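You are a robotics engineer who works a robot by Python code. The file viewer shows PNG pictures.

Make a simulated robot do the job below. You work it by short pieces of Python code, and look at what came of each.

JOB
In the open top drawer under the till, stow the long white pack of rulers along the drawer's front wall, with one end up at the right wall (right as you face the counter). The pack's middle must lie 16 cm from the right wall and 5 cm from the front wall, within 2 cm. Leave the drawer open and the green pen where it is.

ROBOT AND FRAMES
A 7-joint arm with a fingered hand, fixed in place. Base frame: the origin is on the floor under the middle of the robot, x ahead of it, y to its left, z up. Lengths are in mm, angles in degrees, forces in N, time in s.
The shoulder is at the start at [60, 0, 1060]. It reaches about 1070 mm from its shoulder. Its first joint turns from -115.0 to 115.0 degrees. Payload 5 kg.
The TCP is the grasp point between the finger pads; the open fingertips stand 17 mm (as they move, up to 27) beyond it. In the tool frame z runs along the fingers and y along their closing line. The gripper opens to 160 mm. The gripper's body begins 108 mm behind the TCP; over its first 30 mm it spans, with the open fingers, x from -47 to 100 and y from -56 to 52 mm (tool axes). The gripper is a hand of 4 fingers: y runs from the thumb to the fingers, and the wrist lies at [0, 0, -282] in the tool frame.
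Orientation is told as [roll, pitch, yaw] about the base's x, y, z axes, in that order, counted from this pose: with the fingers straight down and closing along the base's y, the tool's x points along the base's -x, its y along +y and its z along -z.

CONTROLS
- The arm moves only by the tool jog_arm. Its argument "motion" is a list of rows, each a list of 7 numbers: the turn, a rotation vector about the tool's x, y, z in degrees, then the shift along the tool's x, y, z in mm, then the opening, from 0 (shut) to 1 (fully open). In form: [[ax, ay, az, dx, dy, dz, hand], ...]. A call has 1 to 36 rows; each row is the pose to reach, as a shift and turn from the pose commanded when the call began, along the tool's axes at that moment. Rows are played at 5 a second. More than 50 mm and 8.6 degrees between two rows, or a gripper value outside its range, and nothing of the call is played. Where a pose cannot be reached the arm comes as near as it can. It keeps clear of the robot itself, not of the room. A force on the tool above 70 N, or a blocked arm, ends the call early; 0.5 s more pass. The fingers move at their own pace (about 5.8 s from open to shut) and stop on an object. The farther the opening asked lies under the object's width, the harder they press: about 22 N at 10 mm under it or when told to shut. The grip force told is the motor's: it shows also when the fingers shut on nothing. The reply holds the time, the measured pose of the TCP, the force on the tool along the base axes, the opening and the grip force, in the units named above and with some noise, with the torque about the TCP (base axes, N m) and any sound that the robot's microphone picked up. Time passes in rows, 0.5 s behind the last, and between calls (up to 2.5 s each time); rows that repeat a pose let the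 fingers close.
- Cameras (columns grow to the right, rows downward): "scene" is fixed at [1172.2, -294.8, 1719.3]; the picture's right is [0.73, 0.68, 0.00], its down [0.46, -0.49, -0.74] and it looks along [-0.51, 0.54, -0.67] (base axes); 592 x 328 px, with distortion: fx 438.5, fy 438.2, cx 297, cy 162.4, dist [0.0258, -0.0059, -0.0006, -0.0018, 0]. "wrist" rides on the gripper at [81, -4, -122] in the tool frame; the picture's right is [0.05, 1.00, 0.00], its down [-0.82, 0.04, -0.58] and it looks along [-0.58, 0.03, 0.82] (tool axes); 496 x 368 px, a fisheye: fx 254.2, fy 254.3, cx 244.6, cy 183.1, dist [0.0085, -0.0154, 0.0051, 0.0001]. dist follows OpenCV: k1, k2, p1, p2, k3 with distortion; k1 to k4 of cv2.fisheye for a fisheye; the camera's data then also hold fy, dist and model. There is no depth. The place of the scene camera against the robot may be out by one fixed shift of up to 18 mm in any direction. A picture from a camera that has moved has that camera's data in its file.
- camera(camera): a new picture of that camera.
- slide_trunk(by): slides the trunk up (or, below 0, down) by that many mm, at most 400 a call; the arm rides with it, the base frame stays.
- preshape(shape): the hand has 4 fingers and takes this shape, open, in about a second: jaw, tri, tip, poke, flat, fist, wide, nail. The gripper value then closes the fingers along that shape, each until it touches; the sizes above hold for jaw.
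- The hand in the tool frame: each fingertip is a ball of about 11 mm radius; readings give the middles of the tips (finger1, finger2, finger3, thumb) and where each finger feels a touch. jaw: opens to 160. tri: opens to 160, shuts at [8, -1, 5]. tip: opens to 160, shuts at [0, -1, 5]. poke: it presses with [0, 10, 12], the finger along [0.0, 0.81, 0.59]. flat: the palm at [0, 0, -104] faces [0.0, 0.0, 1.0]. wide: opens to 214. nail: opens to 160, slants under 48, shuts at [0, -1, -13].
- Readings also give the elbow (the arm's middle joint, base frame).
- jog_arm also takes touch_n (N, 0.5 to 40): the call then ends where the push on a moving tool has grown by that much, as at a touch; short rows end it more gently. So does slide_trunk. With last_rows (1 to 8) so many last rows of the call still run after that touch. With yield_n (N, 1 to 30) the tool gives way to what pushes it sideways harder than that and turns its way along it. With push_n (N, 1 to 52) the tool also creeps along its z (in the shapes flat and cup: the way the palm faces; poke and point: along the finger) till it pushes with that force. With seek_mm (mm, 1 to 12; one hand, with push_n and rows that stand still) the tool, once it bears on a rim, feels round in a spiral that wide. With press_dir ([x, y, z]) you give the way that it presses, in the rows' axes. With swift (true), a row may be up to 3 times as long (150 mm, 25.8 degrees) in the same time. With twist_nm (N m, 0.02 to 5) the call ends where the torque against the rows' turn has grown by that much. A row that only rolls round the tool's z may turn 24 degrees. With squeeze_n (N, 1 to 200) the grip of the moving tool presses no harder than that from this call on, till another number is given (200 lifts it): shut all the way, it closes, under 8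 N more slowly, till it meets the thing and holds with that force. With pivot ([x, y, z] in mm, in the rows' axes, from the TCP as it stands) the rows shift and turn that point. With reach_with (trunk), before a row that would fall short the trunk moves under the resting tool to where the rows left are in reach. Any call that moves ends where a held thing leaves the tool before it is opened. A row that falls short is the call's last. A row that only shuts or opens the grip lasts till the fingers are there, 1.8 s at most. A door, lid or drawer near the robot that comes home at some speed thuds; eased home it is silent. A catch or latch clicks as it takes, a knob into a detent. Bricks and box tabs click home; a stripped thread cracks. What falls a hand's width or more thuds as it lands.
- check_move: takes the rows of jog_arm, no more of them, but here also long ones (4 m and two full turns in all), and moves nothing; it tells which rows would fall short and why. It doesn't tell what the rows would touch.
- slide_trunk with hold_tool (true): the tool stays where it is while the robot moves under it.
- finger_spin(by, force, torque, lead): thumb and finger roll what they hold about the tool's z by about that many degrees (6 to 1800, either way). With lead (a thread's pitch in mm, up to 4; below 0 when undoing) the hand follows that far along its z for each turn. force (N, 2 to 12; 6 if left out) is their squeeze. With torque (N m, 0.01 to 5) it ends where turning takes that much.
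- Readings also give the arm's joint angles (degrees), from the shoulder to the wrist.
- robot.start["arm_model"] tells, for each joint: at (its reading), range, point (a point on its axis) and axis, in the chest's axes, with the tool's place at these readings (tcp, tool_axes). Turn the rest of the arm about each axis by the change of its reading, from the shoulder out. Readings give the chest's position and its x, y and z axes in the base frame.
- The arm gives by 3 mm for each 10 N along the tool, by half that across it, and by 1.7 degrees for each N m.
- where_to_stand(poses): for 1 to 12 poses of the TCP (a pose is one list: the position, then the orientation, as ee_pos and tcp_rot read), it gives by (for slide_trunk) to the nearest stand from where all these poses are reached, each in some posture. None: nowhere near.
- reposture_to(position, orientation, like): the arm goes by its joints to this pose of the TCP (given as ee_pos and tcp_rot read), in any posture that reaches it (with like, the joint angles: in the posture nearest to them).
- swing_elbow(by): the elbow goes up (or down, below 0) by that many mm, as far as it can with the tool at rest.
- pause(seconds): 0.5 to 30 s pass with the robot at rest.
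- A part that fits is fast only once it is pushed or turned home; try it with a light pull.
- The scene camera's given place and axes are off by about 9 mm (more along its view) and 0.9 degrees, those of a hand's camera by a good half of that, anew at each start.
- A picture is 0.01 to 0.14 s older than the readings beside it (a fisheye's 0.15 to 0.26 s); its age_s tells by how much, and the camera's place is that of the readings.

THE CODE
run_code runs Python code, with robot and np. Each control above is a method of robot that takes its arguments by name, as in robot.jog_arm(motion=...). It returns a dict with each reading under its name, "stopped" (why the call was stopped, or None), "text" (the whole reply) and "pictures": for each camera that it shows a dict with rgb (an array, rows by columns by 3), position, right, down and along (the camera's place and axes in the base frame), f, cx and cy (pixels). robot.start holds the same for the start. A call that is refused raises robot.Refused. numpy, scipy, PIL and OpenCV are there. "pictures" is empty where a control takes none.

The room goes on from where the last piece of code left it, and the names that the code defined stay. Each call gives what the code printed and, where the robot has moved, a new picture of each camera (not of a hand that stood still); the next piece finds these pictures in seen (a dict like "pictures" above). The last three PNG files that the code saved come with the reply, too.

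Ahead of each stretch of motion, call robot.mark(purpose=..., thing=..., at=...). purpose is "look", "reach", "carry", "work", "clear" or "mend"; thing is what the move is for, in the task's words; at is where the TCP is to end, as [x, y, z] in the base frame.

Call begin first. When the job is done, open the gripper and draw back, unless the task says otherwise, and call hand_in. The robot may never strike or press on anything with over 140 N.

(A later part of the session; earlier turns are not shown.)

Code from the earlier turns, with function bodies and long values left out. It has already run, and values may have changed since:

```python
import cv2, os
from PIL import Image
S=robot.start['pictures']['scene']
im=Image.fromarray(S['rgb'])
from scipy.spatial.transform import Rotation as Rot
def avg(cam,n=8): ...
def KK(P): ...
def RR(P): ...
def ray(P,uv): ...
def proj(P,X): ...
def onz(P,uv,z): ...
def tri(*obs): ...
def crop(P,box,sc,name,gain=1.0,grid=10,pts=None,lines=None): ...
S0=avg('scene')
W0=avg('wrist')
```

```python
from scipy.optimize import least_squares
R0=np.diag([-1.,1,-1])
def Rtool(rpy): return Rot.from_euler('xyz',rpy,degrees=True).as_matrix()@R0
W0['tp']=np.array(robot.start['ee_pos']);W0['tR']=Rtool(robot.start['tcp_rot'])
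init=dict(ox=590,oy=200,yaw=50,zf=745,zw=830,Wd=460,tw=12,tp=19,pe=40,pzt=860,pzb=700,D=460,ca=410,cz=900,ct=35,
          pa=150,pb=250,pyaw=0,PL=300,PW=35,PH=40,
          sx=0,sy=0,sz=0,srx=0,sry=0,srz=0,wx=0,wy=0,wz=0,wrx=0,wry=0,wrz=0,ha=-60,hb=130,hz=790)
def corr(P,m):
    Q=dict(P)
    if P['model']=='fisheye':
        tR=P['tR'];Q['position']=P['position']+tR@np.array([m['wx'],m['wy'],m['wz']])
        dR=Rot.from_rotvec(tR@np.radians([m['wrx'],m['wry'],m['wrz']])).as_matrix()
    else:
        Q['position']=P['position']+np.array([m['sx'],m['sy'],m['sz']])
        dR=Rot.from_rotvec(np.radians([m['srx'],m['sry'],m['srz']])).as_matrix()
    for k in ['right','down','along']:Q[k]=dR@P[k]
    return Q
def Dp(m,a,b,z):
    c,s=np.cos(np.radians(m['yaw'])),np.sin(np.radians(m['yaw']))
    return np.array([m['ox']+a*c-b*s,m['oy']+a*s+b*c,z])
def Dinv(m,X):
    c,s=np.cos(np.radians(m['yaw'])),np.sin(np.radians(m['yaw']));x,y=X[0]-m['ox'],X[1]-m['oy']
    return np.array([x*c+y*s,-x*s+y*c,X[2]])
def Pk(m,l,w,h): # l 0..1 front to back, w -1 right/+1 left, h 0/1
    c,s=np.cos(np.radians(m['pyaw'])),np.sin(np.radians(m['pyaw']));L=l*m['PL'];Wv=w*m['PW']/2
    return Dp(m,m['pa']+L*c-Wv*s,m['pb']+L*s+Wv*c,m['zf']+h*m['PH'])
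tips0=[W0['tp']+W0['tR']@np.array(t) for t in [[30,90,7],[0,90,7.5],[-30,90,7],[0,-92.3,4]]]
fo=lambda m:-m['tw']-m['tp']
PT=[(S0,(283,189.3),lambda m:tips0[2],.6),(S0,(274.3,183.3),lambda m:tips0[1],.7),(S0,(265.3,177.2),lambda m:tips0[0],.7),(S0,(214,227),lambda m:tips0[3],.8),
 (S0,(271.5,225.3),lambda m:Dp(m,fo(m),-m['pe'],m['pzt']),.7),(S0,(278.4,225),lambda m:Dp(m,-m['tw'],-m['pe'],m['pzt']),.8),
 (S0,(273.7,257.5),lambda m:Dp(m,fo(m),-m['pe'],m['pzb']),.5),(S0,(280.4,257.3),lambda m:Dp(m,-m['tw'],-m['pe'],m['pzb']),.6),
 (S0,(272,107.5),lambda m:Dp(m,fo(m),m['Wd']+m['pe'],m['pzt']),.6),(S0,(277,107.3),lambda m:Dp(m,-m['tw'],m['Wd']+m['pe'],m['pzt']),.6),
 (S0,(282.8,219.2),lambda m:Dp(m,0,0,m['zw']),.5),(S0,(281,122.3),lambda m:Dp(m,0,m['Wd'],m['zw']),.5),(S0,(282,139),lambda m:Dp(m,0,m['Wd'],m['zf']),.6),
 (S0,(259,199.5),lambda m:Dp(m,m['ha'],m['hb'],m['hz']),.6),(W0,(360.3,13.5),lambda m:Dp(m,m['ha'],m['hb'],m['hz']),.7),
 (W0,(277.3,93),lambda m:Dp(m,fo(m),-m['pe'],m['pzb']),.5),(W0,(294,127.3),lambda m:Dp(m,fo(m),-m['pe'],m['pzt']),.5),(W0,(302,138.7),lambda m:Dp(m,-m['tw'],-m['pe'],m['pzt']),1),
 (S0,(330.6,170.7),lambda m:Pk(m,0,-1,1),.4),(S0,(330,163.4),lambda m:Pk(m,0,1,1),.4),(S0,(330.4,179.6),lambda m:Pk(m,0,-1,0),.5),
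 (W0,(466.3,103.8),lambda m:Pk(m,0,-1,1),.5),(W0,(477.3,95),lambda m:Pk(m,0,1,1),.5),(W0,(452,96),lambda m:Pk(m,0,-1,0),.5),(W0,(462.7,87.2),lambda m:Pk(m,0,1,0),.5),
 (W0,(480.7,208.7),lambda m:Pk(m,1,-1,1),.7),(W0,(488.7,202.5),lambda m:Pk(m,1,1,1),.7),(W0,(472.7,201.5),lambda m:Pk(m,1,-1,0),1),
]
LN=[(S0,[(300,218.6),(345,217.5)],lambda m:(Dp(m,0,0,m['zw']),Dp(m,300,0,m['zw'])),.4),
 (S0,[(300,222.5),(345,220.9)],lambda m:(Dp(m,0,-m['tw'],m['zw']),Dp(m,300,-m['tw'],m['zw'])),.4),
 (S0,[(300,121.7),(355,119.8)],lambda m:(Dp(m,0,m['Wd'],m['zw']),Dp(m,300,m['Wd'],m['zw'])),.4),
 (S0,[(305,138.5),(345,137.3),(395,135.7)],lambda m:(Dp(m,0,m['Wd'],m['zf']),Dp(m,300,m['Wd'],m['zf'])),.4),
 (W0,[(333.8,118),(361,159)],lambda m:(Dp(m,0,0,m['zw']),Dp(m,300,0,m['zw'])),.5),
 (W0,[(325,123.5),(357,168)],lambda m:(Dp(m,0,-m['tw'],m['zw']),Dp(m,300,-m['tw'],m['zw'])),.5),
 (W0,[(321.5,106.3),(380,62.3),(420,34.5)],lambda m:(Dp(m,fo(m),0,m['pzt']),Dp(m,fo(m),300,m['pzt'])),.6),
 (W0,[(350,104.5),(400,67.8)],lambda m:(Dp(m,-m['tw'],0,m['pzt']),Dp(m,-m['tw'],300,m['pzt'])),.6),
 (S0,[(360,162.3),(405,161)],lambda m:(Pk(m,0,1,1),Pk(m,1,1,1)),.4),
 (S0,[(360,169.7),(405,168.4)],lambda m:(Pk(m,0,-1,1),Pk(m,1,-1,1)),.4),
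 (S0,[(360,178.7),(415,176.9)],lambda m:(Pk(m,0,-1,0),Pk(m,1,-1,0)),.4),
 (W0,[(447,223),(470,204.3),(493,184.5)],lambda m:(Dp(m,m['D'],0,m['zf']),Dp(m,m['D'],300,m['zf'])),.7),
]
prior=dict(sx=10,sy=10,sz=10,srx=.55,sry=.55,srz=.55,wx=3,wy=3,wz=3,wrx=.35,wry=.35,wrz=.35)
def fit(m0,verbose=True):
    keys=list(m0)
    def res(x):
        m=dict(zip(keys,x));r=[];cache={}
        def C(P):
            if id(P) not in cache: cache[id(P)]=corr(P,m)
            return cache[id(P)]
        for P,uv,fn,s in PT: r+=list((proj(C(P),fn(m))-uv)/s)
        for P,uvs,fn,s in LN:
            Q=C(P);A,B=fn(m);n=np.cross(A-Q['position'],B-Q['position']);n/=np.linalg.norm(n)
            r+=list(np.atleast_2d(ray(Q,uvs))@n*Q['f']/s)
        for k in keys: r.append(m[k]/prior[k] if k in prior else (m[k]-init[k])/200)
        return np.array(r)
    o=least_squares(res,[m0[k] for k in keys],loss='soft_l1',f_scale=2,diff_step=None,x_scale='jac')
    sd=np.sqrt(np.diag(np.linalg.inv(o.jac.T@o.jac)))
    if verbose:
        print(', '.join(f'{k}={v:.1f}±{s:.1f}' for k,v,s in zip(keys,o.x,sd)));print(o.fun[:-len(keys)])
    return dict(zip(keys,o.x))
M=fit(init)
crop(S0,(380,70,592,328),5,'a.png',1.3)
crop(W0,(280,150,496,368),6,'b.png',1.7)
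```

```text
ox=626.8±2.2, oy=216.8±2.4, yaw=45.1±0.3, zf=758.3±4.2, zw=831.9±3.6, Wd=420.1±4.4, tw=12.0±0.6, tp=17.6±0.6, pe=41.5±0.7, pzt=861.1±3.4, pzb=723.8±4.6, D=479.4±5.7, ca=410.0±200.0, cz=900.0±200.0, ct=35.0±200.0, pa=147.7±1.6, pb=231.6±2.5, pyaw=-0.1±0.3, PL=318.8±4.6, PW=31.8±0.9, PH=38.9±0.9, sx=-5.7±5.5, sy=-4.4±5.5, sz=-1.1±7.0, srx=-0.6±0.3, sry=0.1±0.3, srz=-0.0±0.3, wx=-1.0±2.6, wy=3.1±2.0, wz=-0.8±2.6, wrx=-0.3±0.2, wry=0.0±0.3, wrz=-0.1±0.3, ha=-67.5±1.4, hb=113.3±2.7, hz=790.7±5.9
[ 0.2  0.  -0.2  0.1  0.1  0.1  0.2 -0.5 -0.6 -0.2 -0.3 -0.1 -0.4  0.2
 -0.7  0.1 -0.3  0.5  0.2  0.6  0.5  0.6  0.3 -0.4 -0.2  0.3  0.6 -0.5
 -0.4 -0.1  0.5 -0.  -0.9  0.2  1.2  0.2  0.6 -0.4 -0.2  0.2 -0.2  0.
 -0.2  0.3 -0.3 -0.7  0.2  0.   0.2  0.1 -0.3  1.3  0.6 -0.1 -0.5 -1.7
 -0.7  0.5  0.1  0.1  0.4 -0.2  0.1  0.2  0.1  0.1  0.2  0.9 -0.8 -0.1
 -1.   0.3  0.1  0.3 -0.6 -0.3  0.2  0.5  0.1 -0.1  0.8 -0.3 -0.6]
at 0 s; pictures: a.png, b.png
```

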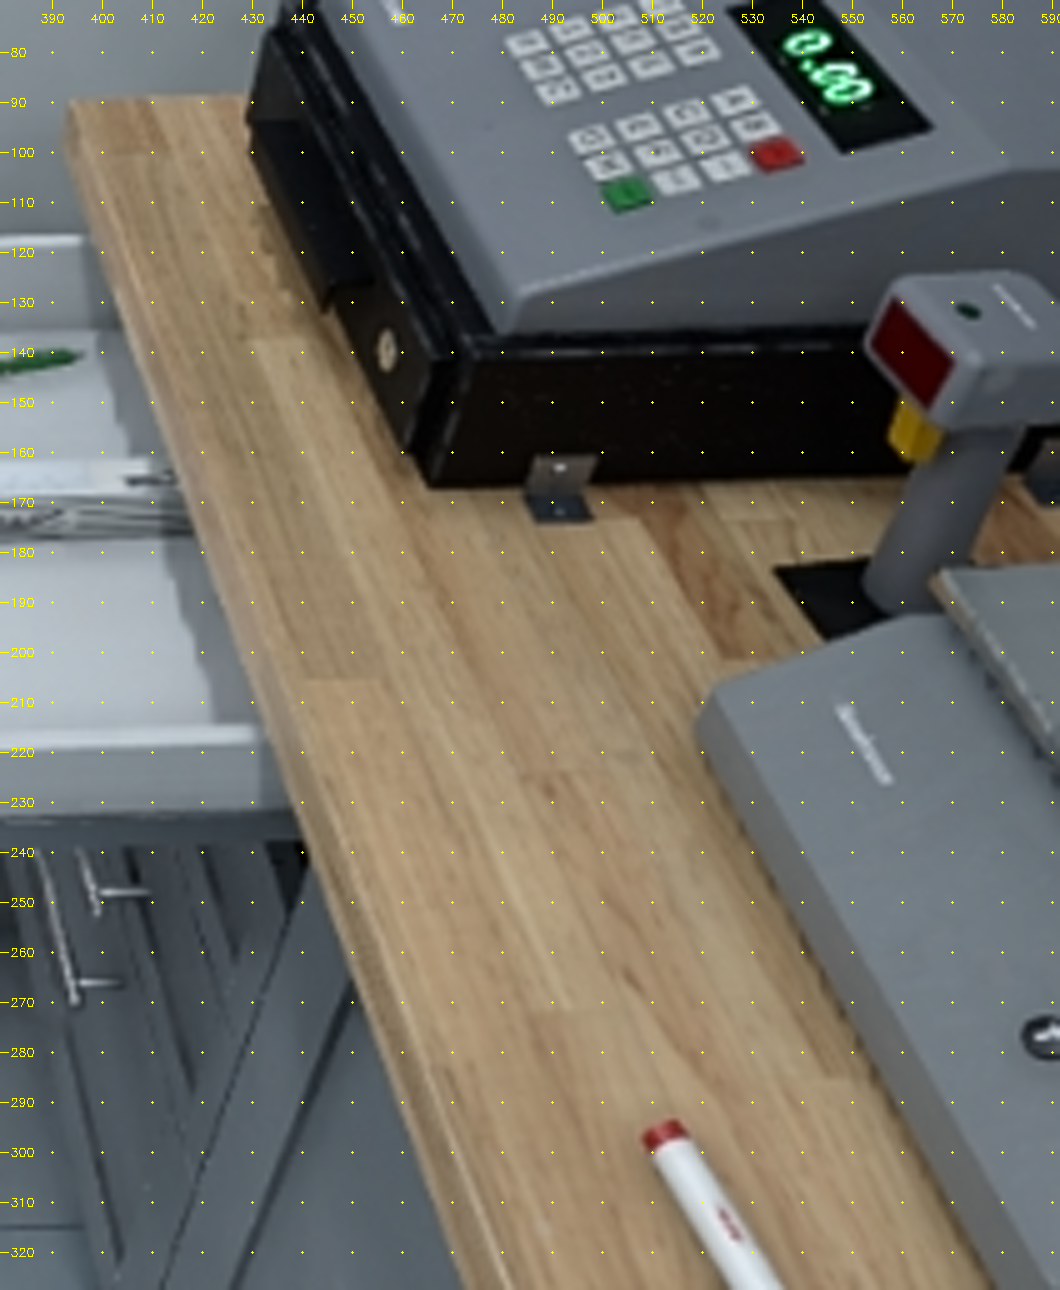

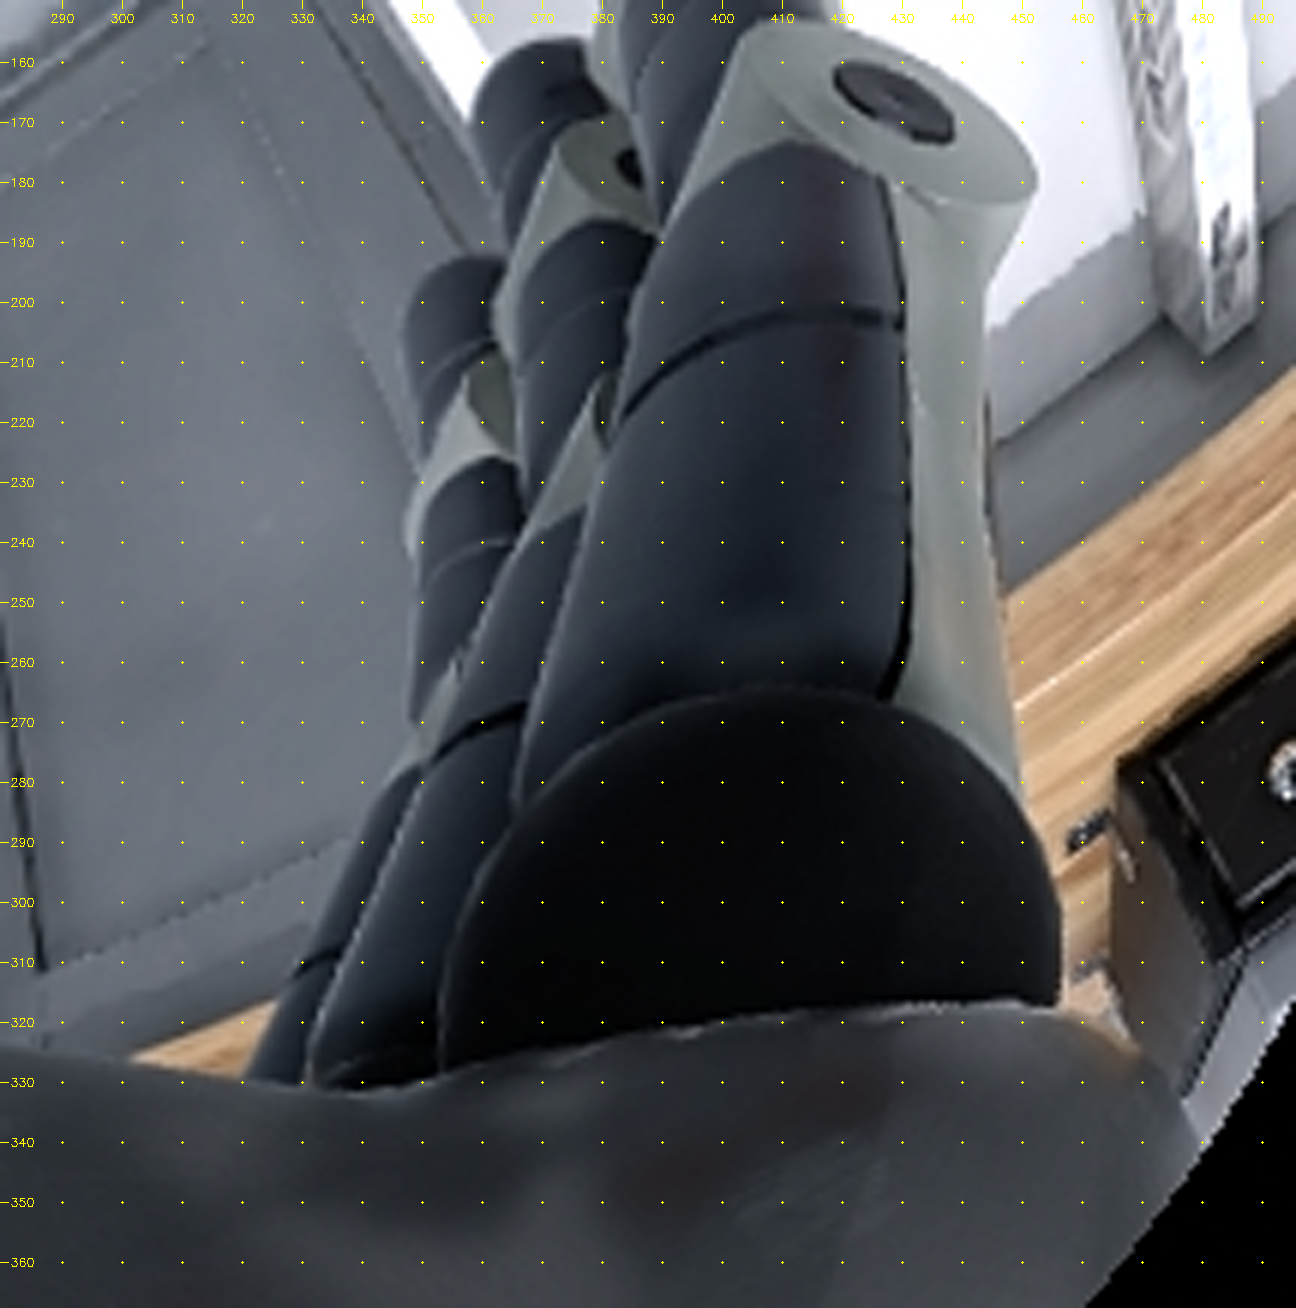

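```python
LN+=[(S0,[(402,127),(418,176),(441,240),(472.5,327)],lambda m:(Dp(m,m['ca'],0,m['cz']-m['ct']),Dp(m,m['ca'],300,m['cz']-m['ct'])),.6),
(S0,[(393.5,90),(461,271),(482,327)],lambda m:(Dp(m,m['ca'],0,m['cz']),Dp(m,m['ca'],300,m['cz'])),1),
(W0,[(447,248.3),(495,211),(302,325.7),(325,316.3)],lambda m:(Dp(m,m['ca'],0,m['cz']-m['ct']),Dp(m,m['ca'],300,m['cz']-m['ct'])),.7),
(W0,[(450,267),(495,232)],lambda m:(Dp(m,m['ca'],0,m['cz']),Dp(m,m['ca'],300,m['cz'])),1)]
M=fit(M)
Sc=corr(S0,M)
print('pen',[Dinv(M,onz(Sc,p,M['zf']+5)) for p in [(357.5,146),(396.5,140.3)]])
print('till',[Dinv(M,onz(Sc,p,M['cz'])) for p in [(465,167),(429,94)]])
g=(Pk(M,.5,0,.5));print('pack mid',g,Dinv(M,g))
t=Dp(M,50,162,g[2]);print('target',t)
print(robot.where_to_stand(poses=[list(g)+[0,0,45],list(t)+[0,0,-45]])['text'])
print(robot.where_to_stand(poses=[list(g)+[0,0,45],list(t)+[0,0,135]])['text'])
```

```text
ox=626.4±2.2, oy=217.7±2.3, yaw=45.1±0.3, zf=758.2±4.3, zw=831.5±3.6, Wd=422.0±4.2, tw=12.1±0.6, tp=17.7±0.6, pe=41.5±0.7, pzt=860.8±3.4, pzb=723.3±4.6, D=480.4±5.7, ca=378.2±3.7, cz=907.1±4.3, ct=38.6±1.9, pa=148.1±1.6, pb=232.3±2.5, pyaw=-0.1±0.3, PL=319.7±4.6, PW=31.9±0.9, PH=39.0±0.9, sx=-5.1±5.5, sy=-7.0±5.0, sz=-2.9±6.6, srx=-0.5±0.2, sry=0.1±0.3, srz=-0.0±0.3, wx=-1.4±2.6, wy=3.0±2.0, wz=-0.4±2.5, wrx=-0.5±0.2, wry=0.2±0.2, wrz=-0.1±0.3, ha=-67.5±1.4, hb=113.6±2.7, hz=790.5±5.9
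[ 0.2  0.1 -0.2  0.2  0.1  0.2  0.2 -0.6 -0.5 -0.3 -0.2 -0.2 -0.4  0.3
 -0.6  0.1 -0.5  0.6  0.   0.7  0.6  0.6  0.1 -0.4 -0.4  0.3  0.6 -0.5
 -0.3 -0.1  0.1  0.4 -0.5  0.2  1.4  0.3  0.7 -0.5 -0.2  0.1 -0.1  0.
 -0.2  0.3 -0.3 -0.8  0.1  0.1  0.1  0.1 -0.2  1.4  0.6 -0.2 -0.5 -1.7
 -0.7  0.5  0.1  0.1  0.4 -0.2  0.1  0.2  0.2  0.1  0.2  0.9 -0.9 -0.2
 -0.9  0.6  0.   0.5 -0.6 -0.3  0.2  0.5  0.1 -0.1  0.7 -0.3 -0.4  0.6
 -1.2 -0.6  0.2 -0.1  0.6  0.8 -0.7 -0.2  0.9  0.5 -0.1 -0.5]
pen [array([253.9, 367.2, 763.2]), array([390.5, 390.6, 763.2])]
till [array([493.5,  97.3, 907.1]), array([488.9, 450. , 907.1])]
pack mid [679.3 599.6 777.6] [308.  231.9 777.6]
target [546.9 367.4 777.6]
by: None
by: None
at 0 s; pictures: scene, wrist
```

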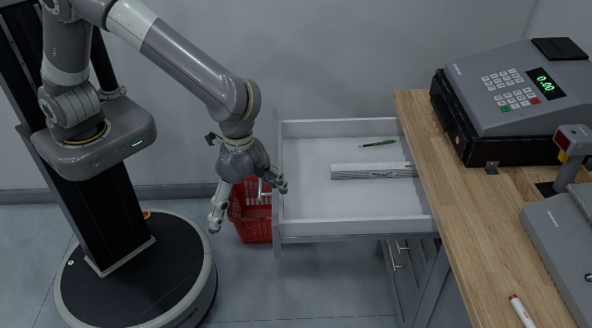

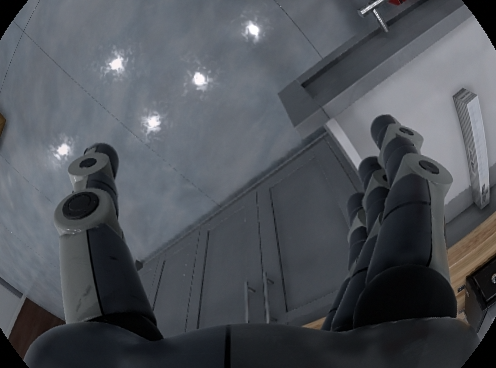

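```python
from scipy.spatial.transform import Slerp
cmd=dict(p=np.array([619.0,110.1,981.0]),R=R0.copy())
def Rg(yaw,tilt): return Rtool([0,-tilt,yaw])
def rows_of(poses):
    out=[]
    for p,R,h in poses:
        out.append([float(x) for x in list(np.degrees(Rot.from_matrix(cmd['R'].T@R).as_rotvec()))+list(cmd['R'].T@(np.array(p)-cmd['p']))+[h]])
    return out
def ease(n): 
    t=np.arange(1,n+1)/n; return t*t*(3-2*t)
def steps(rows):
    r=np.vstack([np.zeros(7),rows]);return np.linalg.norm(np.diff(r[:,3:6],axis=0),axis=1).max(),np.linalg.norm(np.diff(r[:,:3],axis=0),axis=1).max()
print(Rg(45,16)[:,2]*100)
for d,tl in [(20,16),(30,16),(35,16),(40,15),(20,20),(50,12)]:
    g=Dp(M,308-d,232,786);R=Rg(45,tl);pre=g-R[:,2]*110
    t=Dp(M,52,162+d,786);R2=Rg(-45,tl)
    print(d,tl,robot.check_move(motion=rows_of([(pre,R,.45),(g,R,.45),(g+[0,0,25],R,.45),(t+[0,0,25],R2,.45),(t,R2,.45),(t+[0,0,180],R2,.45)]))['text'])
```

```text
[ 19.5  19.5 -96.1]
20 16 every row is in reach
fingertips at the last pose, as now bent (base frame): [[579.0, 466.0, 951.0], [599.0, 445.0, 959.0], [619.0, 425.0, 967.0], [470.0, 317.0, 962.0]]
30 16 every row is in reach
fingertips at the last pose, as now bent (base frame): [[572.0, 473.0, 951.0], [592.0, 452.0, 959.0], [612.0, 432.0, 967.0], [463.0, 324.0, 962.0]]
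35 16 every row is in reach
fingertips at the last pose, as now bent (base frame): [[568.0, 476.0, 951.0], [588.0, 456.0, 959.0], [609.0, 436.0, 967.0], [459.0, 328.0, 962.0]]
40 15 every row is in reach
fingertips at the last pose, as now bent (base frame): [[564.0, 480.0, 951.0], [585.0, 460.0, 959.0], [605.0, 439.0, 967.0], [456.0, 331.0, 962.0]]
20 20 every row is in reach
fingertips at the last pose, as now bent (base frame): [[579.0, 465.0, 949.0], [599.0, 445.0, 959.0], [619.0, 425.0, 969.0], [470.0, 317.0, 962.0]]
50 12 every row is in reach
fingertips at the last pose, as now bent (base frame): [[557.0, 488.0, 953.0], [577.0, 467.0, 959.0], [598.0, 446.0, 965.0], [448.0, 339.0, 962.0]]
at 0 s; pictures: scene, wrist
```

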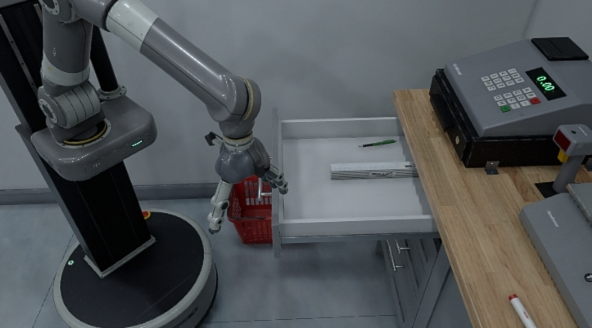

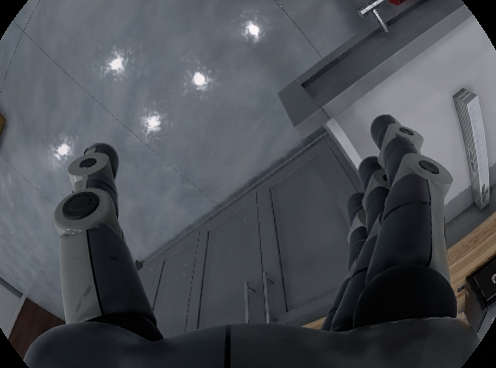

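```python
def toolplane(P,uv,x):
    Q=corr(P,M);o=P['tR'].T@(Q['position']-P['tp']);d=P['tR'].T@ray(Q,uv);return o+d*(x-o[0])/d[0]
for n,uv,x in [('thumb pip',(80.5,205),13),('thumb pip edge',(54,215),13),('thumb dip',(87.7,162.5),12),('edge',(68,170),12),('f1 pip',(428.5,166.5),42),('f1 dip',(406,131),41)]:
    print(n,toolplane(W0,uv,x))
crop(W0,(30,120,190,368),5,'a.png',1.7,pts=[proj(corr(W0,M),tips0[3])])
```

```text
thumb pip [ 13.  -71.9 -47.2]
thumb pip edge [ 13.  -83.1 -55.7]
thumb dip [ 12.  -89.5  -8.7]
edge [ 12.  -99.4 -17.3]
f1 pip [ 42.   78.1 -48.6]
f1 dip [41.  93.1 -7. ]
at 0 s; pictures: a.png
```

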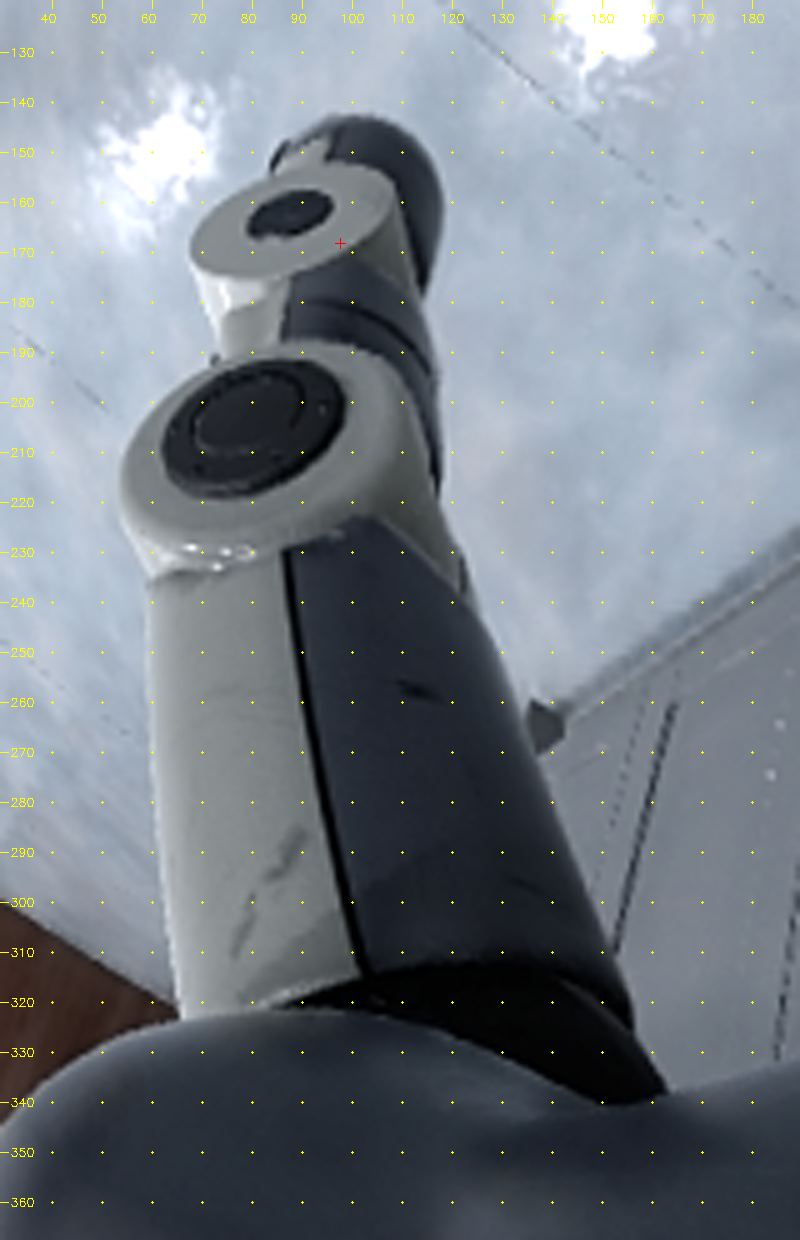

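```python
def Rg(yaw,tilt,roll=0): return Rot.from_euler('ZXY',[yaw,-roll,-tilt],degrees=True).as_matrix()@R0
def show(r): print(r['text'])
def go(poses,**kw):
    rows=rows_of(poses);print('steps',steps(rows))
    r=robot.jog_arm(motion=rows,**kw)
    if r['stopped'] is None: cmd['p'],cmd['R']=np.array(poses[-1][0],float),poses[-1][1]
    else: cmd['p'],cmd['R']=np.array(r['ee_pos']),Rtool(r['tcp_rot'])
    show(r);return r
def line(p1,R1,h,n):
    sl=Slerp([0,1],Rot.from_matrix([cmd['R'],R1]))
    return [(cmd['p']+(np.array(p1)-cmd['p'])*s,sl(s).as_matrix(),h) for s in ease(n)]
def wavg(n=8):
    rs=[robot.camera(camera='wrist') for _ in range(n)]
    ps=[r['pictures']['wrist'] for r in rs]
    P=dict(ps[-1]); P['rgb']=np.mean([p['rgb'].astype(float) for p in ps],0)
    for k in ['position','right','down','along']: P[k]=np.mean([p[k] for p in ps],0)
    P['tR']=RR(P)@RR(W0).T@W0['tR']; P['tp']=P['position']-P['tR']@(W0['tR'].T@(W0['position']-W0['tp']))
    return P
R=Rg(45,15,5);g=Dp(M,278,232,786);pre=g-R[:,2]*100
robot.mark(purpose='reach',thing='long white pack of rulers',at=[float(x) for x in g])
r=go(line(pre,R,.40,18))
S1=avg('scene');W1=wavg();print(W1['tp'])
crop(W1,(0,0,496,368),3,'a.png',1.3,grid=20)
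crop(S1,(290,60,440,200),9,'b.png',1.3)
```

```text
steps (np.float64(38.73640865751033), np.float64(3.998021119331228))
t: 4.1
ee_pos: [634.2, 566.2, 881.4]
tcp_rot: [-5.2, -14.9, 46.2]
ft_force: [0.5, -0.3, 0.1]
ft_torque: [-0.02, 0.02, 0.01]
finger_gap: 64.0
grip_force: 0.2
shape: jaw
fingertips: [[29.9, 42.2, 6.1], [0.1, 42.5, 5.8], [-30.0, 42.2, 6.0], [-0.2, -44.4, 3.9]]
joint angles: [-39.8, 57.7, 15.1, 51.1, -40.0, 68.5, -99.1]
elbow: [318.9, 226.8, 1234.7]
joints allow a turn about the tool's z of: [300.0, -80.0]
trunk travel left (down, up): [-669.0, 321.0]
chest position: [0.4, -0.1, 1059.9]
chest axes: [[1.0, 0.0, -0.0002], [0.0, 1.0, -0.0004], [0.0002, 0.0004, 1.0]]
[633.5 565.9 883.7]
at 4 s; pictures: scene, wrist, a.png, b.png
```

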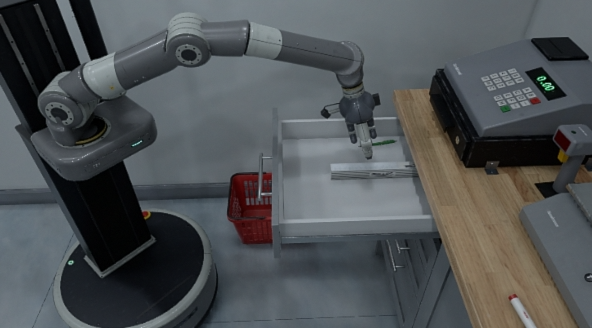

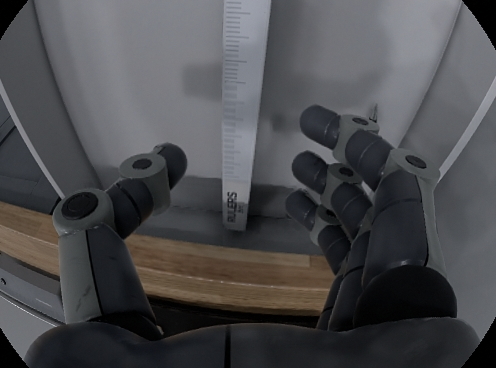

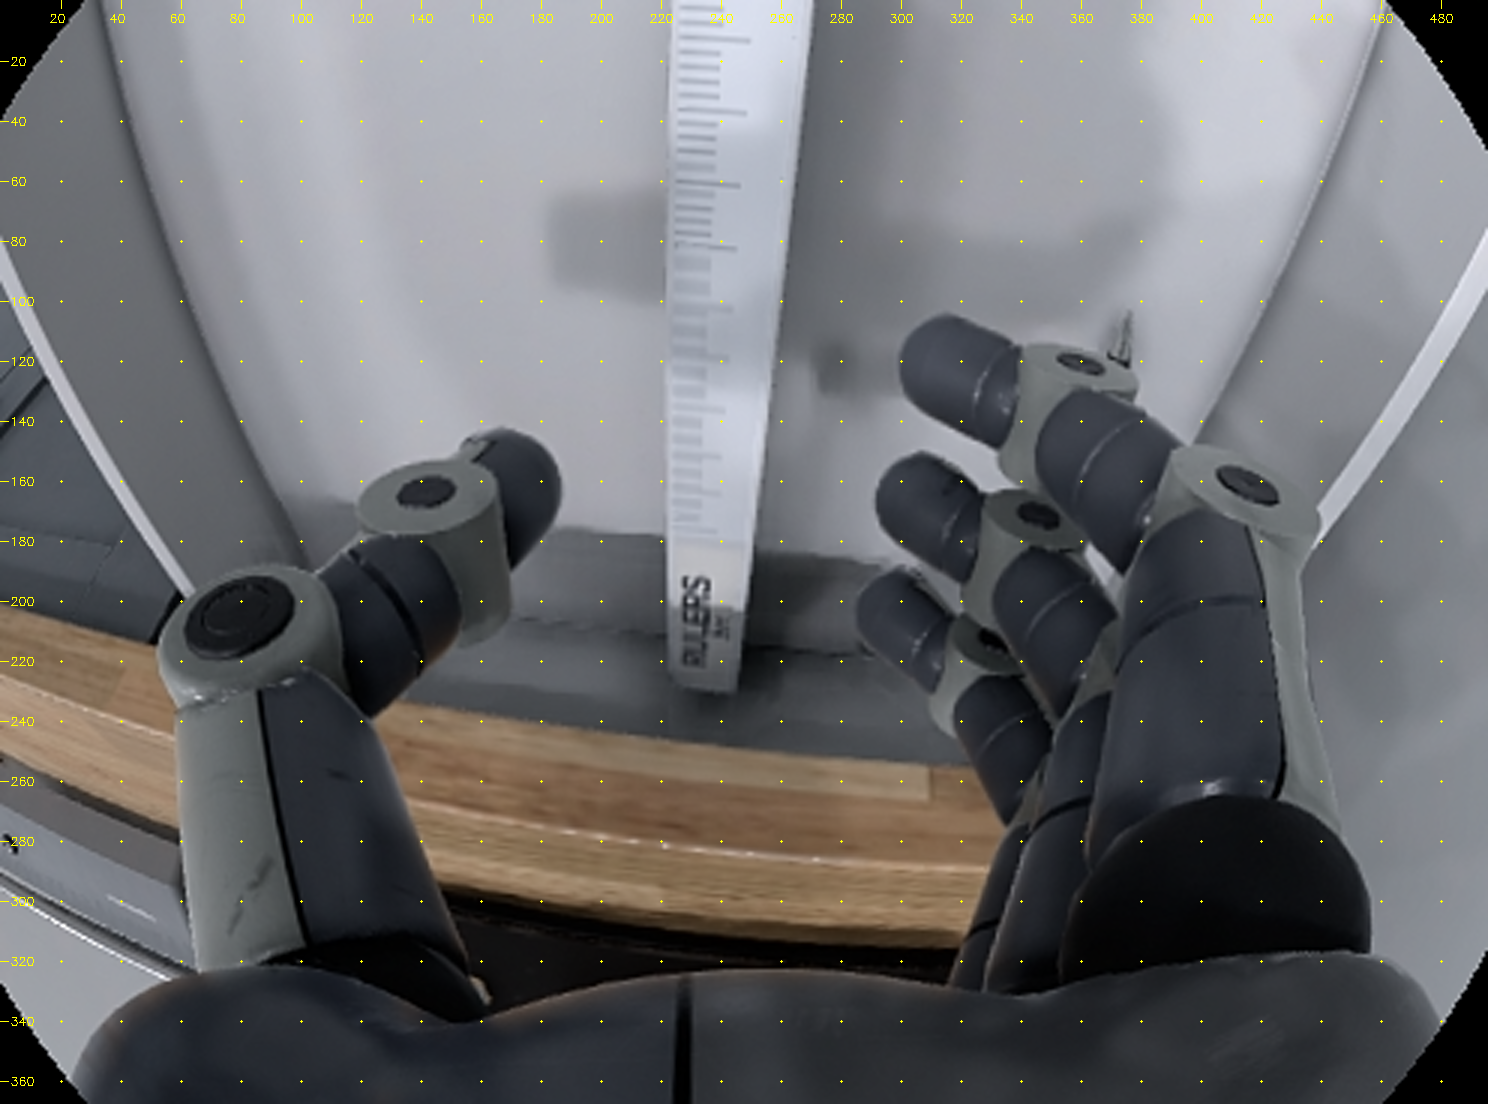

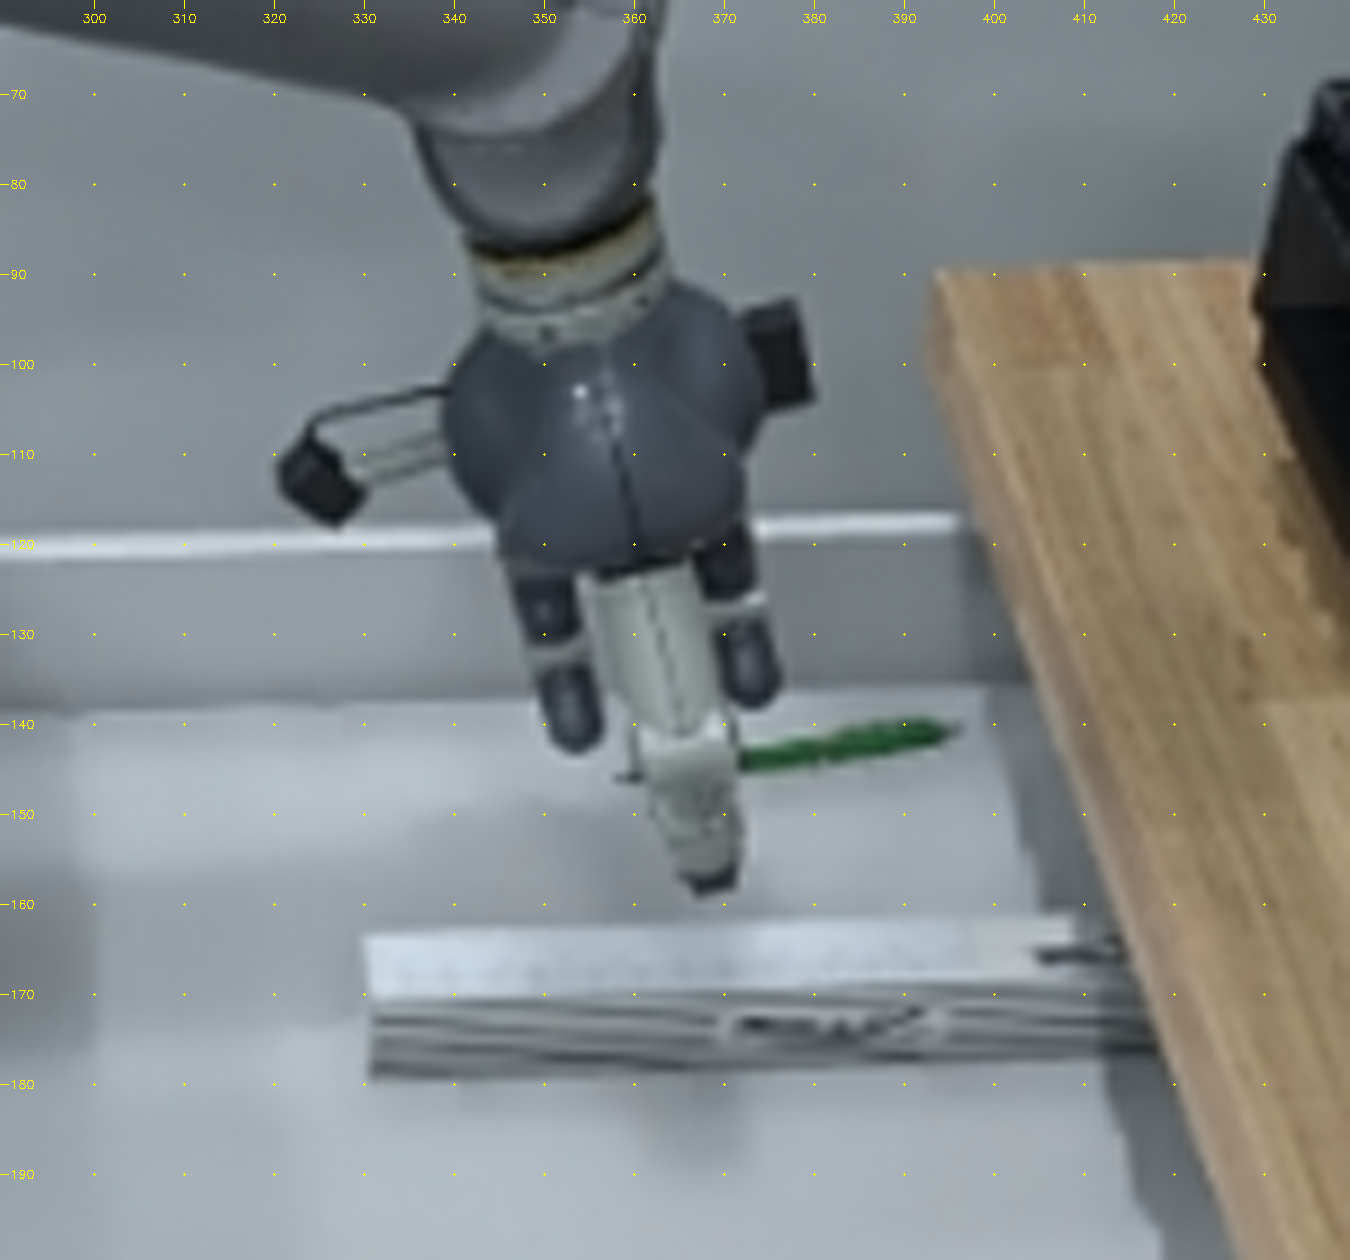

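```python
from scipy.ndimage import map_coordinates, gaussian_filter1d
def snap(P,A,B,ts,rad=4,pol=0,m=None):
    Q=corr(P,m or M);g=np.asarray(P['rgb'],float).mean(2);out=[]
    for t in ts:
        X=A+(B-A)*t;u=proj(Q,X);d=proj(Q,X+(B-A)*.01)-u;d/=np.linalg.norm(d);n=np.array([-d[1],d[0]])
        if not(3<u[0]<g.shape[1]-3 and 3<u[1]<g.shape[0]-3): continue
        s=np.arange(-rad-2,rad+2.01,.1)
        pr=np.mean([map_coordinates(g,[(u[1]+k*d[1]+s*n[1]),(u[0]+k*d[0]+s*n[0])],order=1,mode='nearest') for k in np.arange(-3,3.1,.5)],0)
        gr=gaussian_filter1d(pr,5,order=1);sc=np.abs(gr) if pol==0 else gr*pol
        sc[np.abs(s)>rad]=-1e9;i=sc.argmax();out.append(tuple(u+s[i]*n))
    return out
def mlines(m,pack=True):
    L=[];c=(255,0,0);gcol=(0,255,0)
    for z in (m['zf'],m['zw']):
        q=[Dp(m,0,0,z),Dp(m,m['D'],0,z),Dp(m,m['D'],m['Wd'],z),Dp(m,0,m['Wd'],z)]
        L+=[(q[i],q[(i+1)%4],c) for i in range(4)]
    for z in (m['cz'],m['cz']-m['ct']): L.append((Dp(m,m['ca'],-100,z),Dp(m,m['ca'],480,z),(0,0,255)))
    if pack:
      for h in (0,1):
        q=[Pk(m,0,-1,h),Pk(m,1,-1,h),Pk(m,1,1,h),Pk(m,0,1,h)];L+=[(q[i],q[(i+1)%4],gcol) for i in range(4)]
    return L
print(cmd['p'],W1['tp'],np.degrees(Rot.from_matrix(cmd['R'].T@W1['tR']).as_rotvec()))
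print(W0['tR'].T@(W0['position']-W0['tp']), cmd['R'].T@(W1['position']-cmd['p']))
rr=robot.camera(camera='wrist');print(rr.keys());print(rr['text'])
crop(corr(W1,M),(0,0,496,368),3,'a.png',1.3,grid=20,lines=mlines(M),pts=[proj(corr(W1,M),W1['tp']+W1['tR']@np.array(t)) for t in r['fingertips']])
crop(corr(S1,M),(320,110,440,200),11,'b.png',1.3,lines=mlines(M),pts=[proj(corr(S1,M),W1['tp']+W1['tR']@np.array(t)) for t in r['fingertips']])
crop(W1,(190,160,310,260),10,'c.png',1.8)
```

```text
[633.8 566.  882.2] [633.5 565.9 883.7] [0.1 0.  0. ]
[  83.4   -4.6 -122.6] [  83.3   -4.4 -124.1]
dict_keys(['stopped', 'text', 'taken', 'pictures'])
taken
at 4 s; pictures: a.png, b.png, c.png
```

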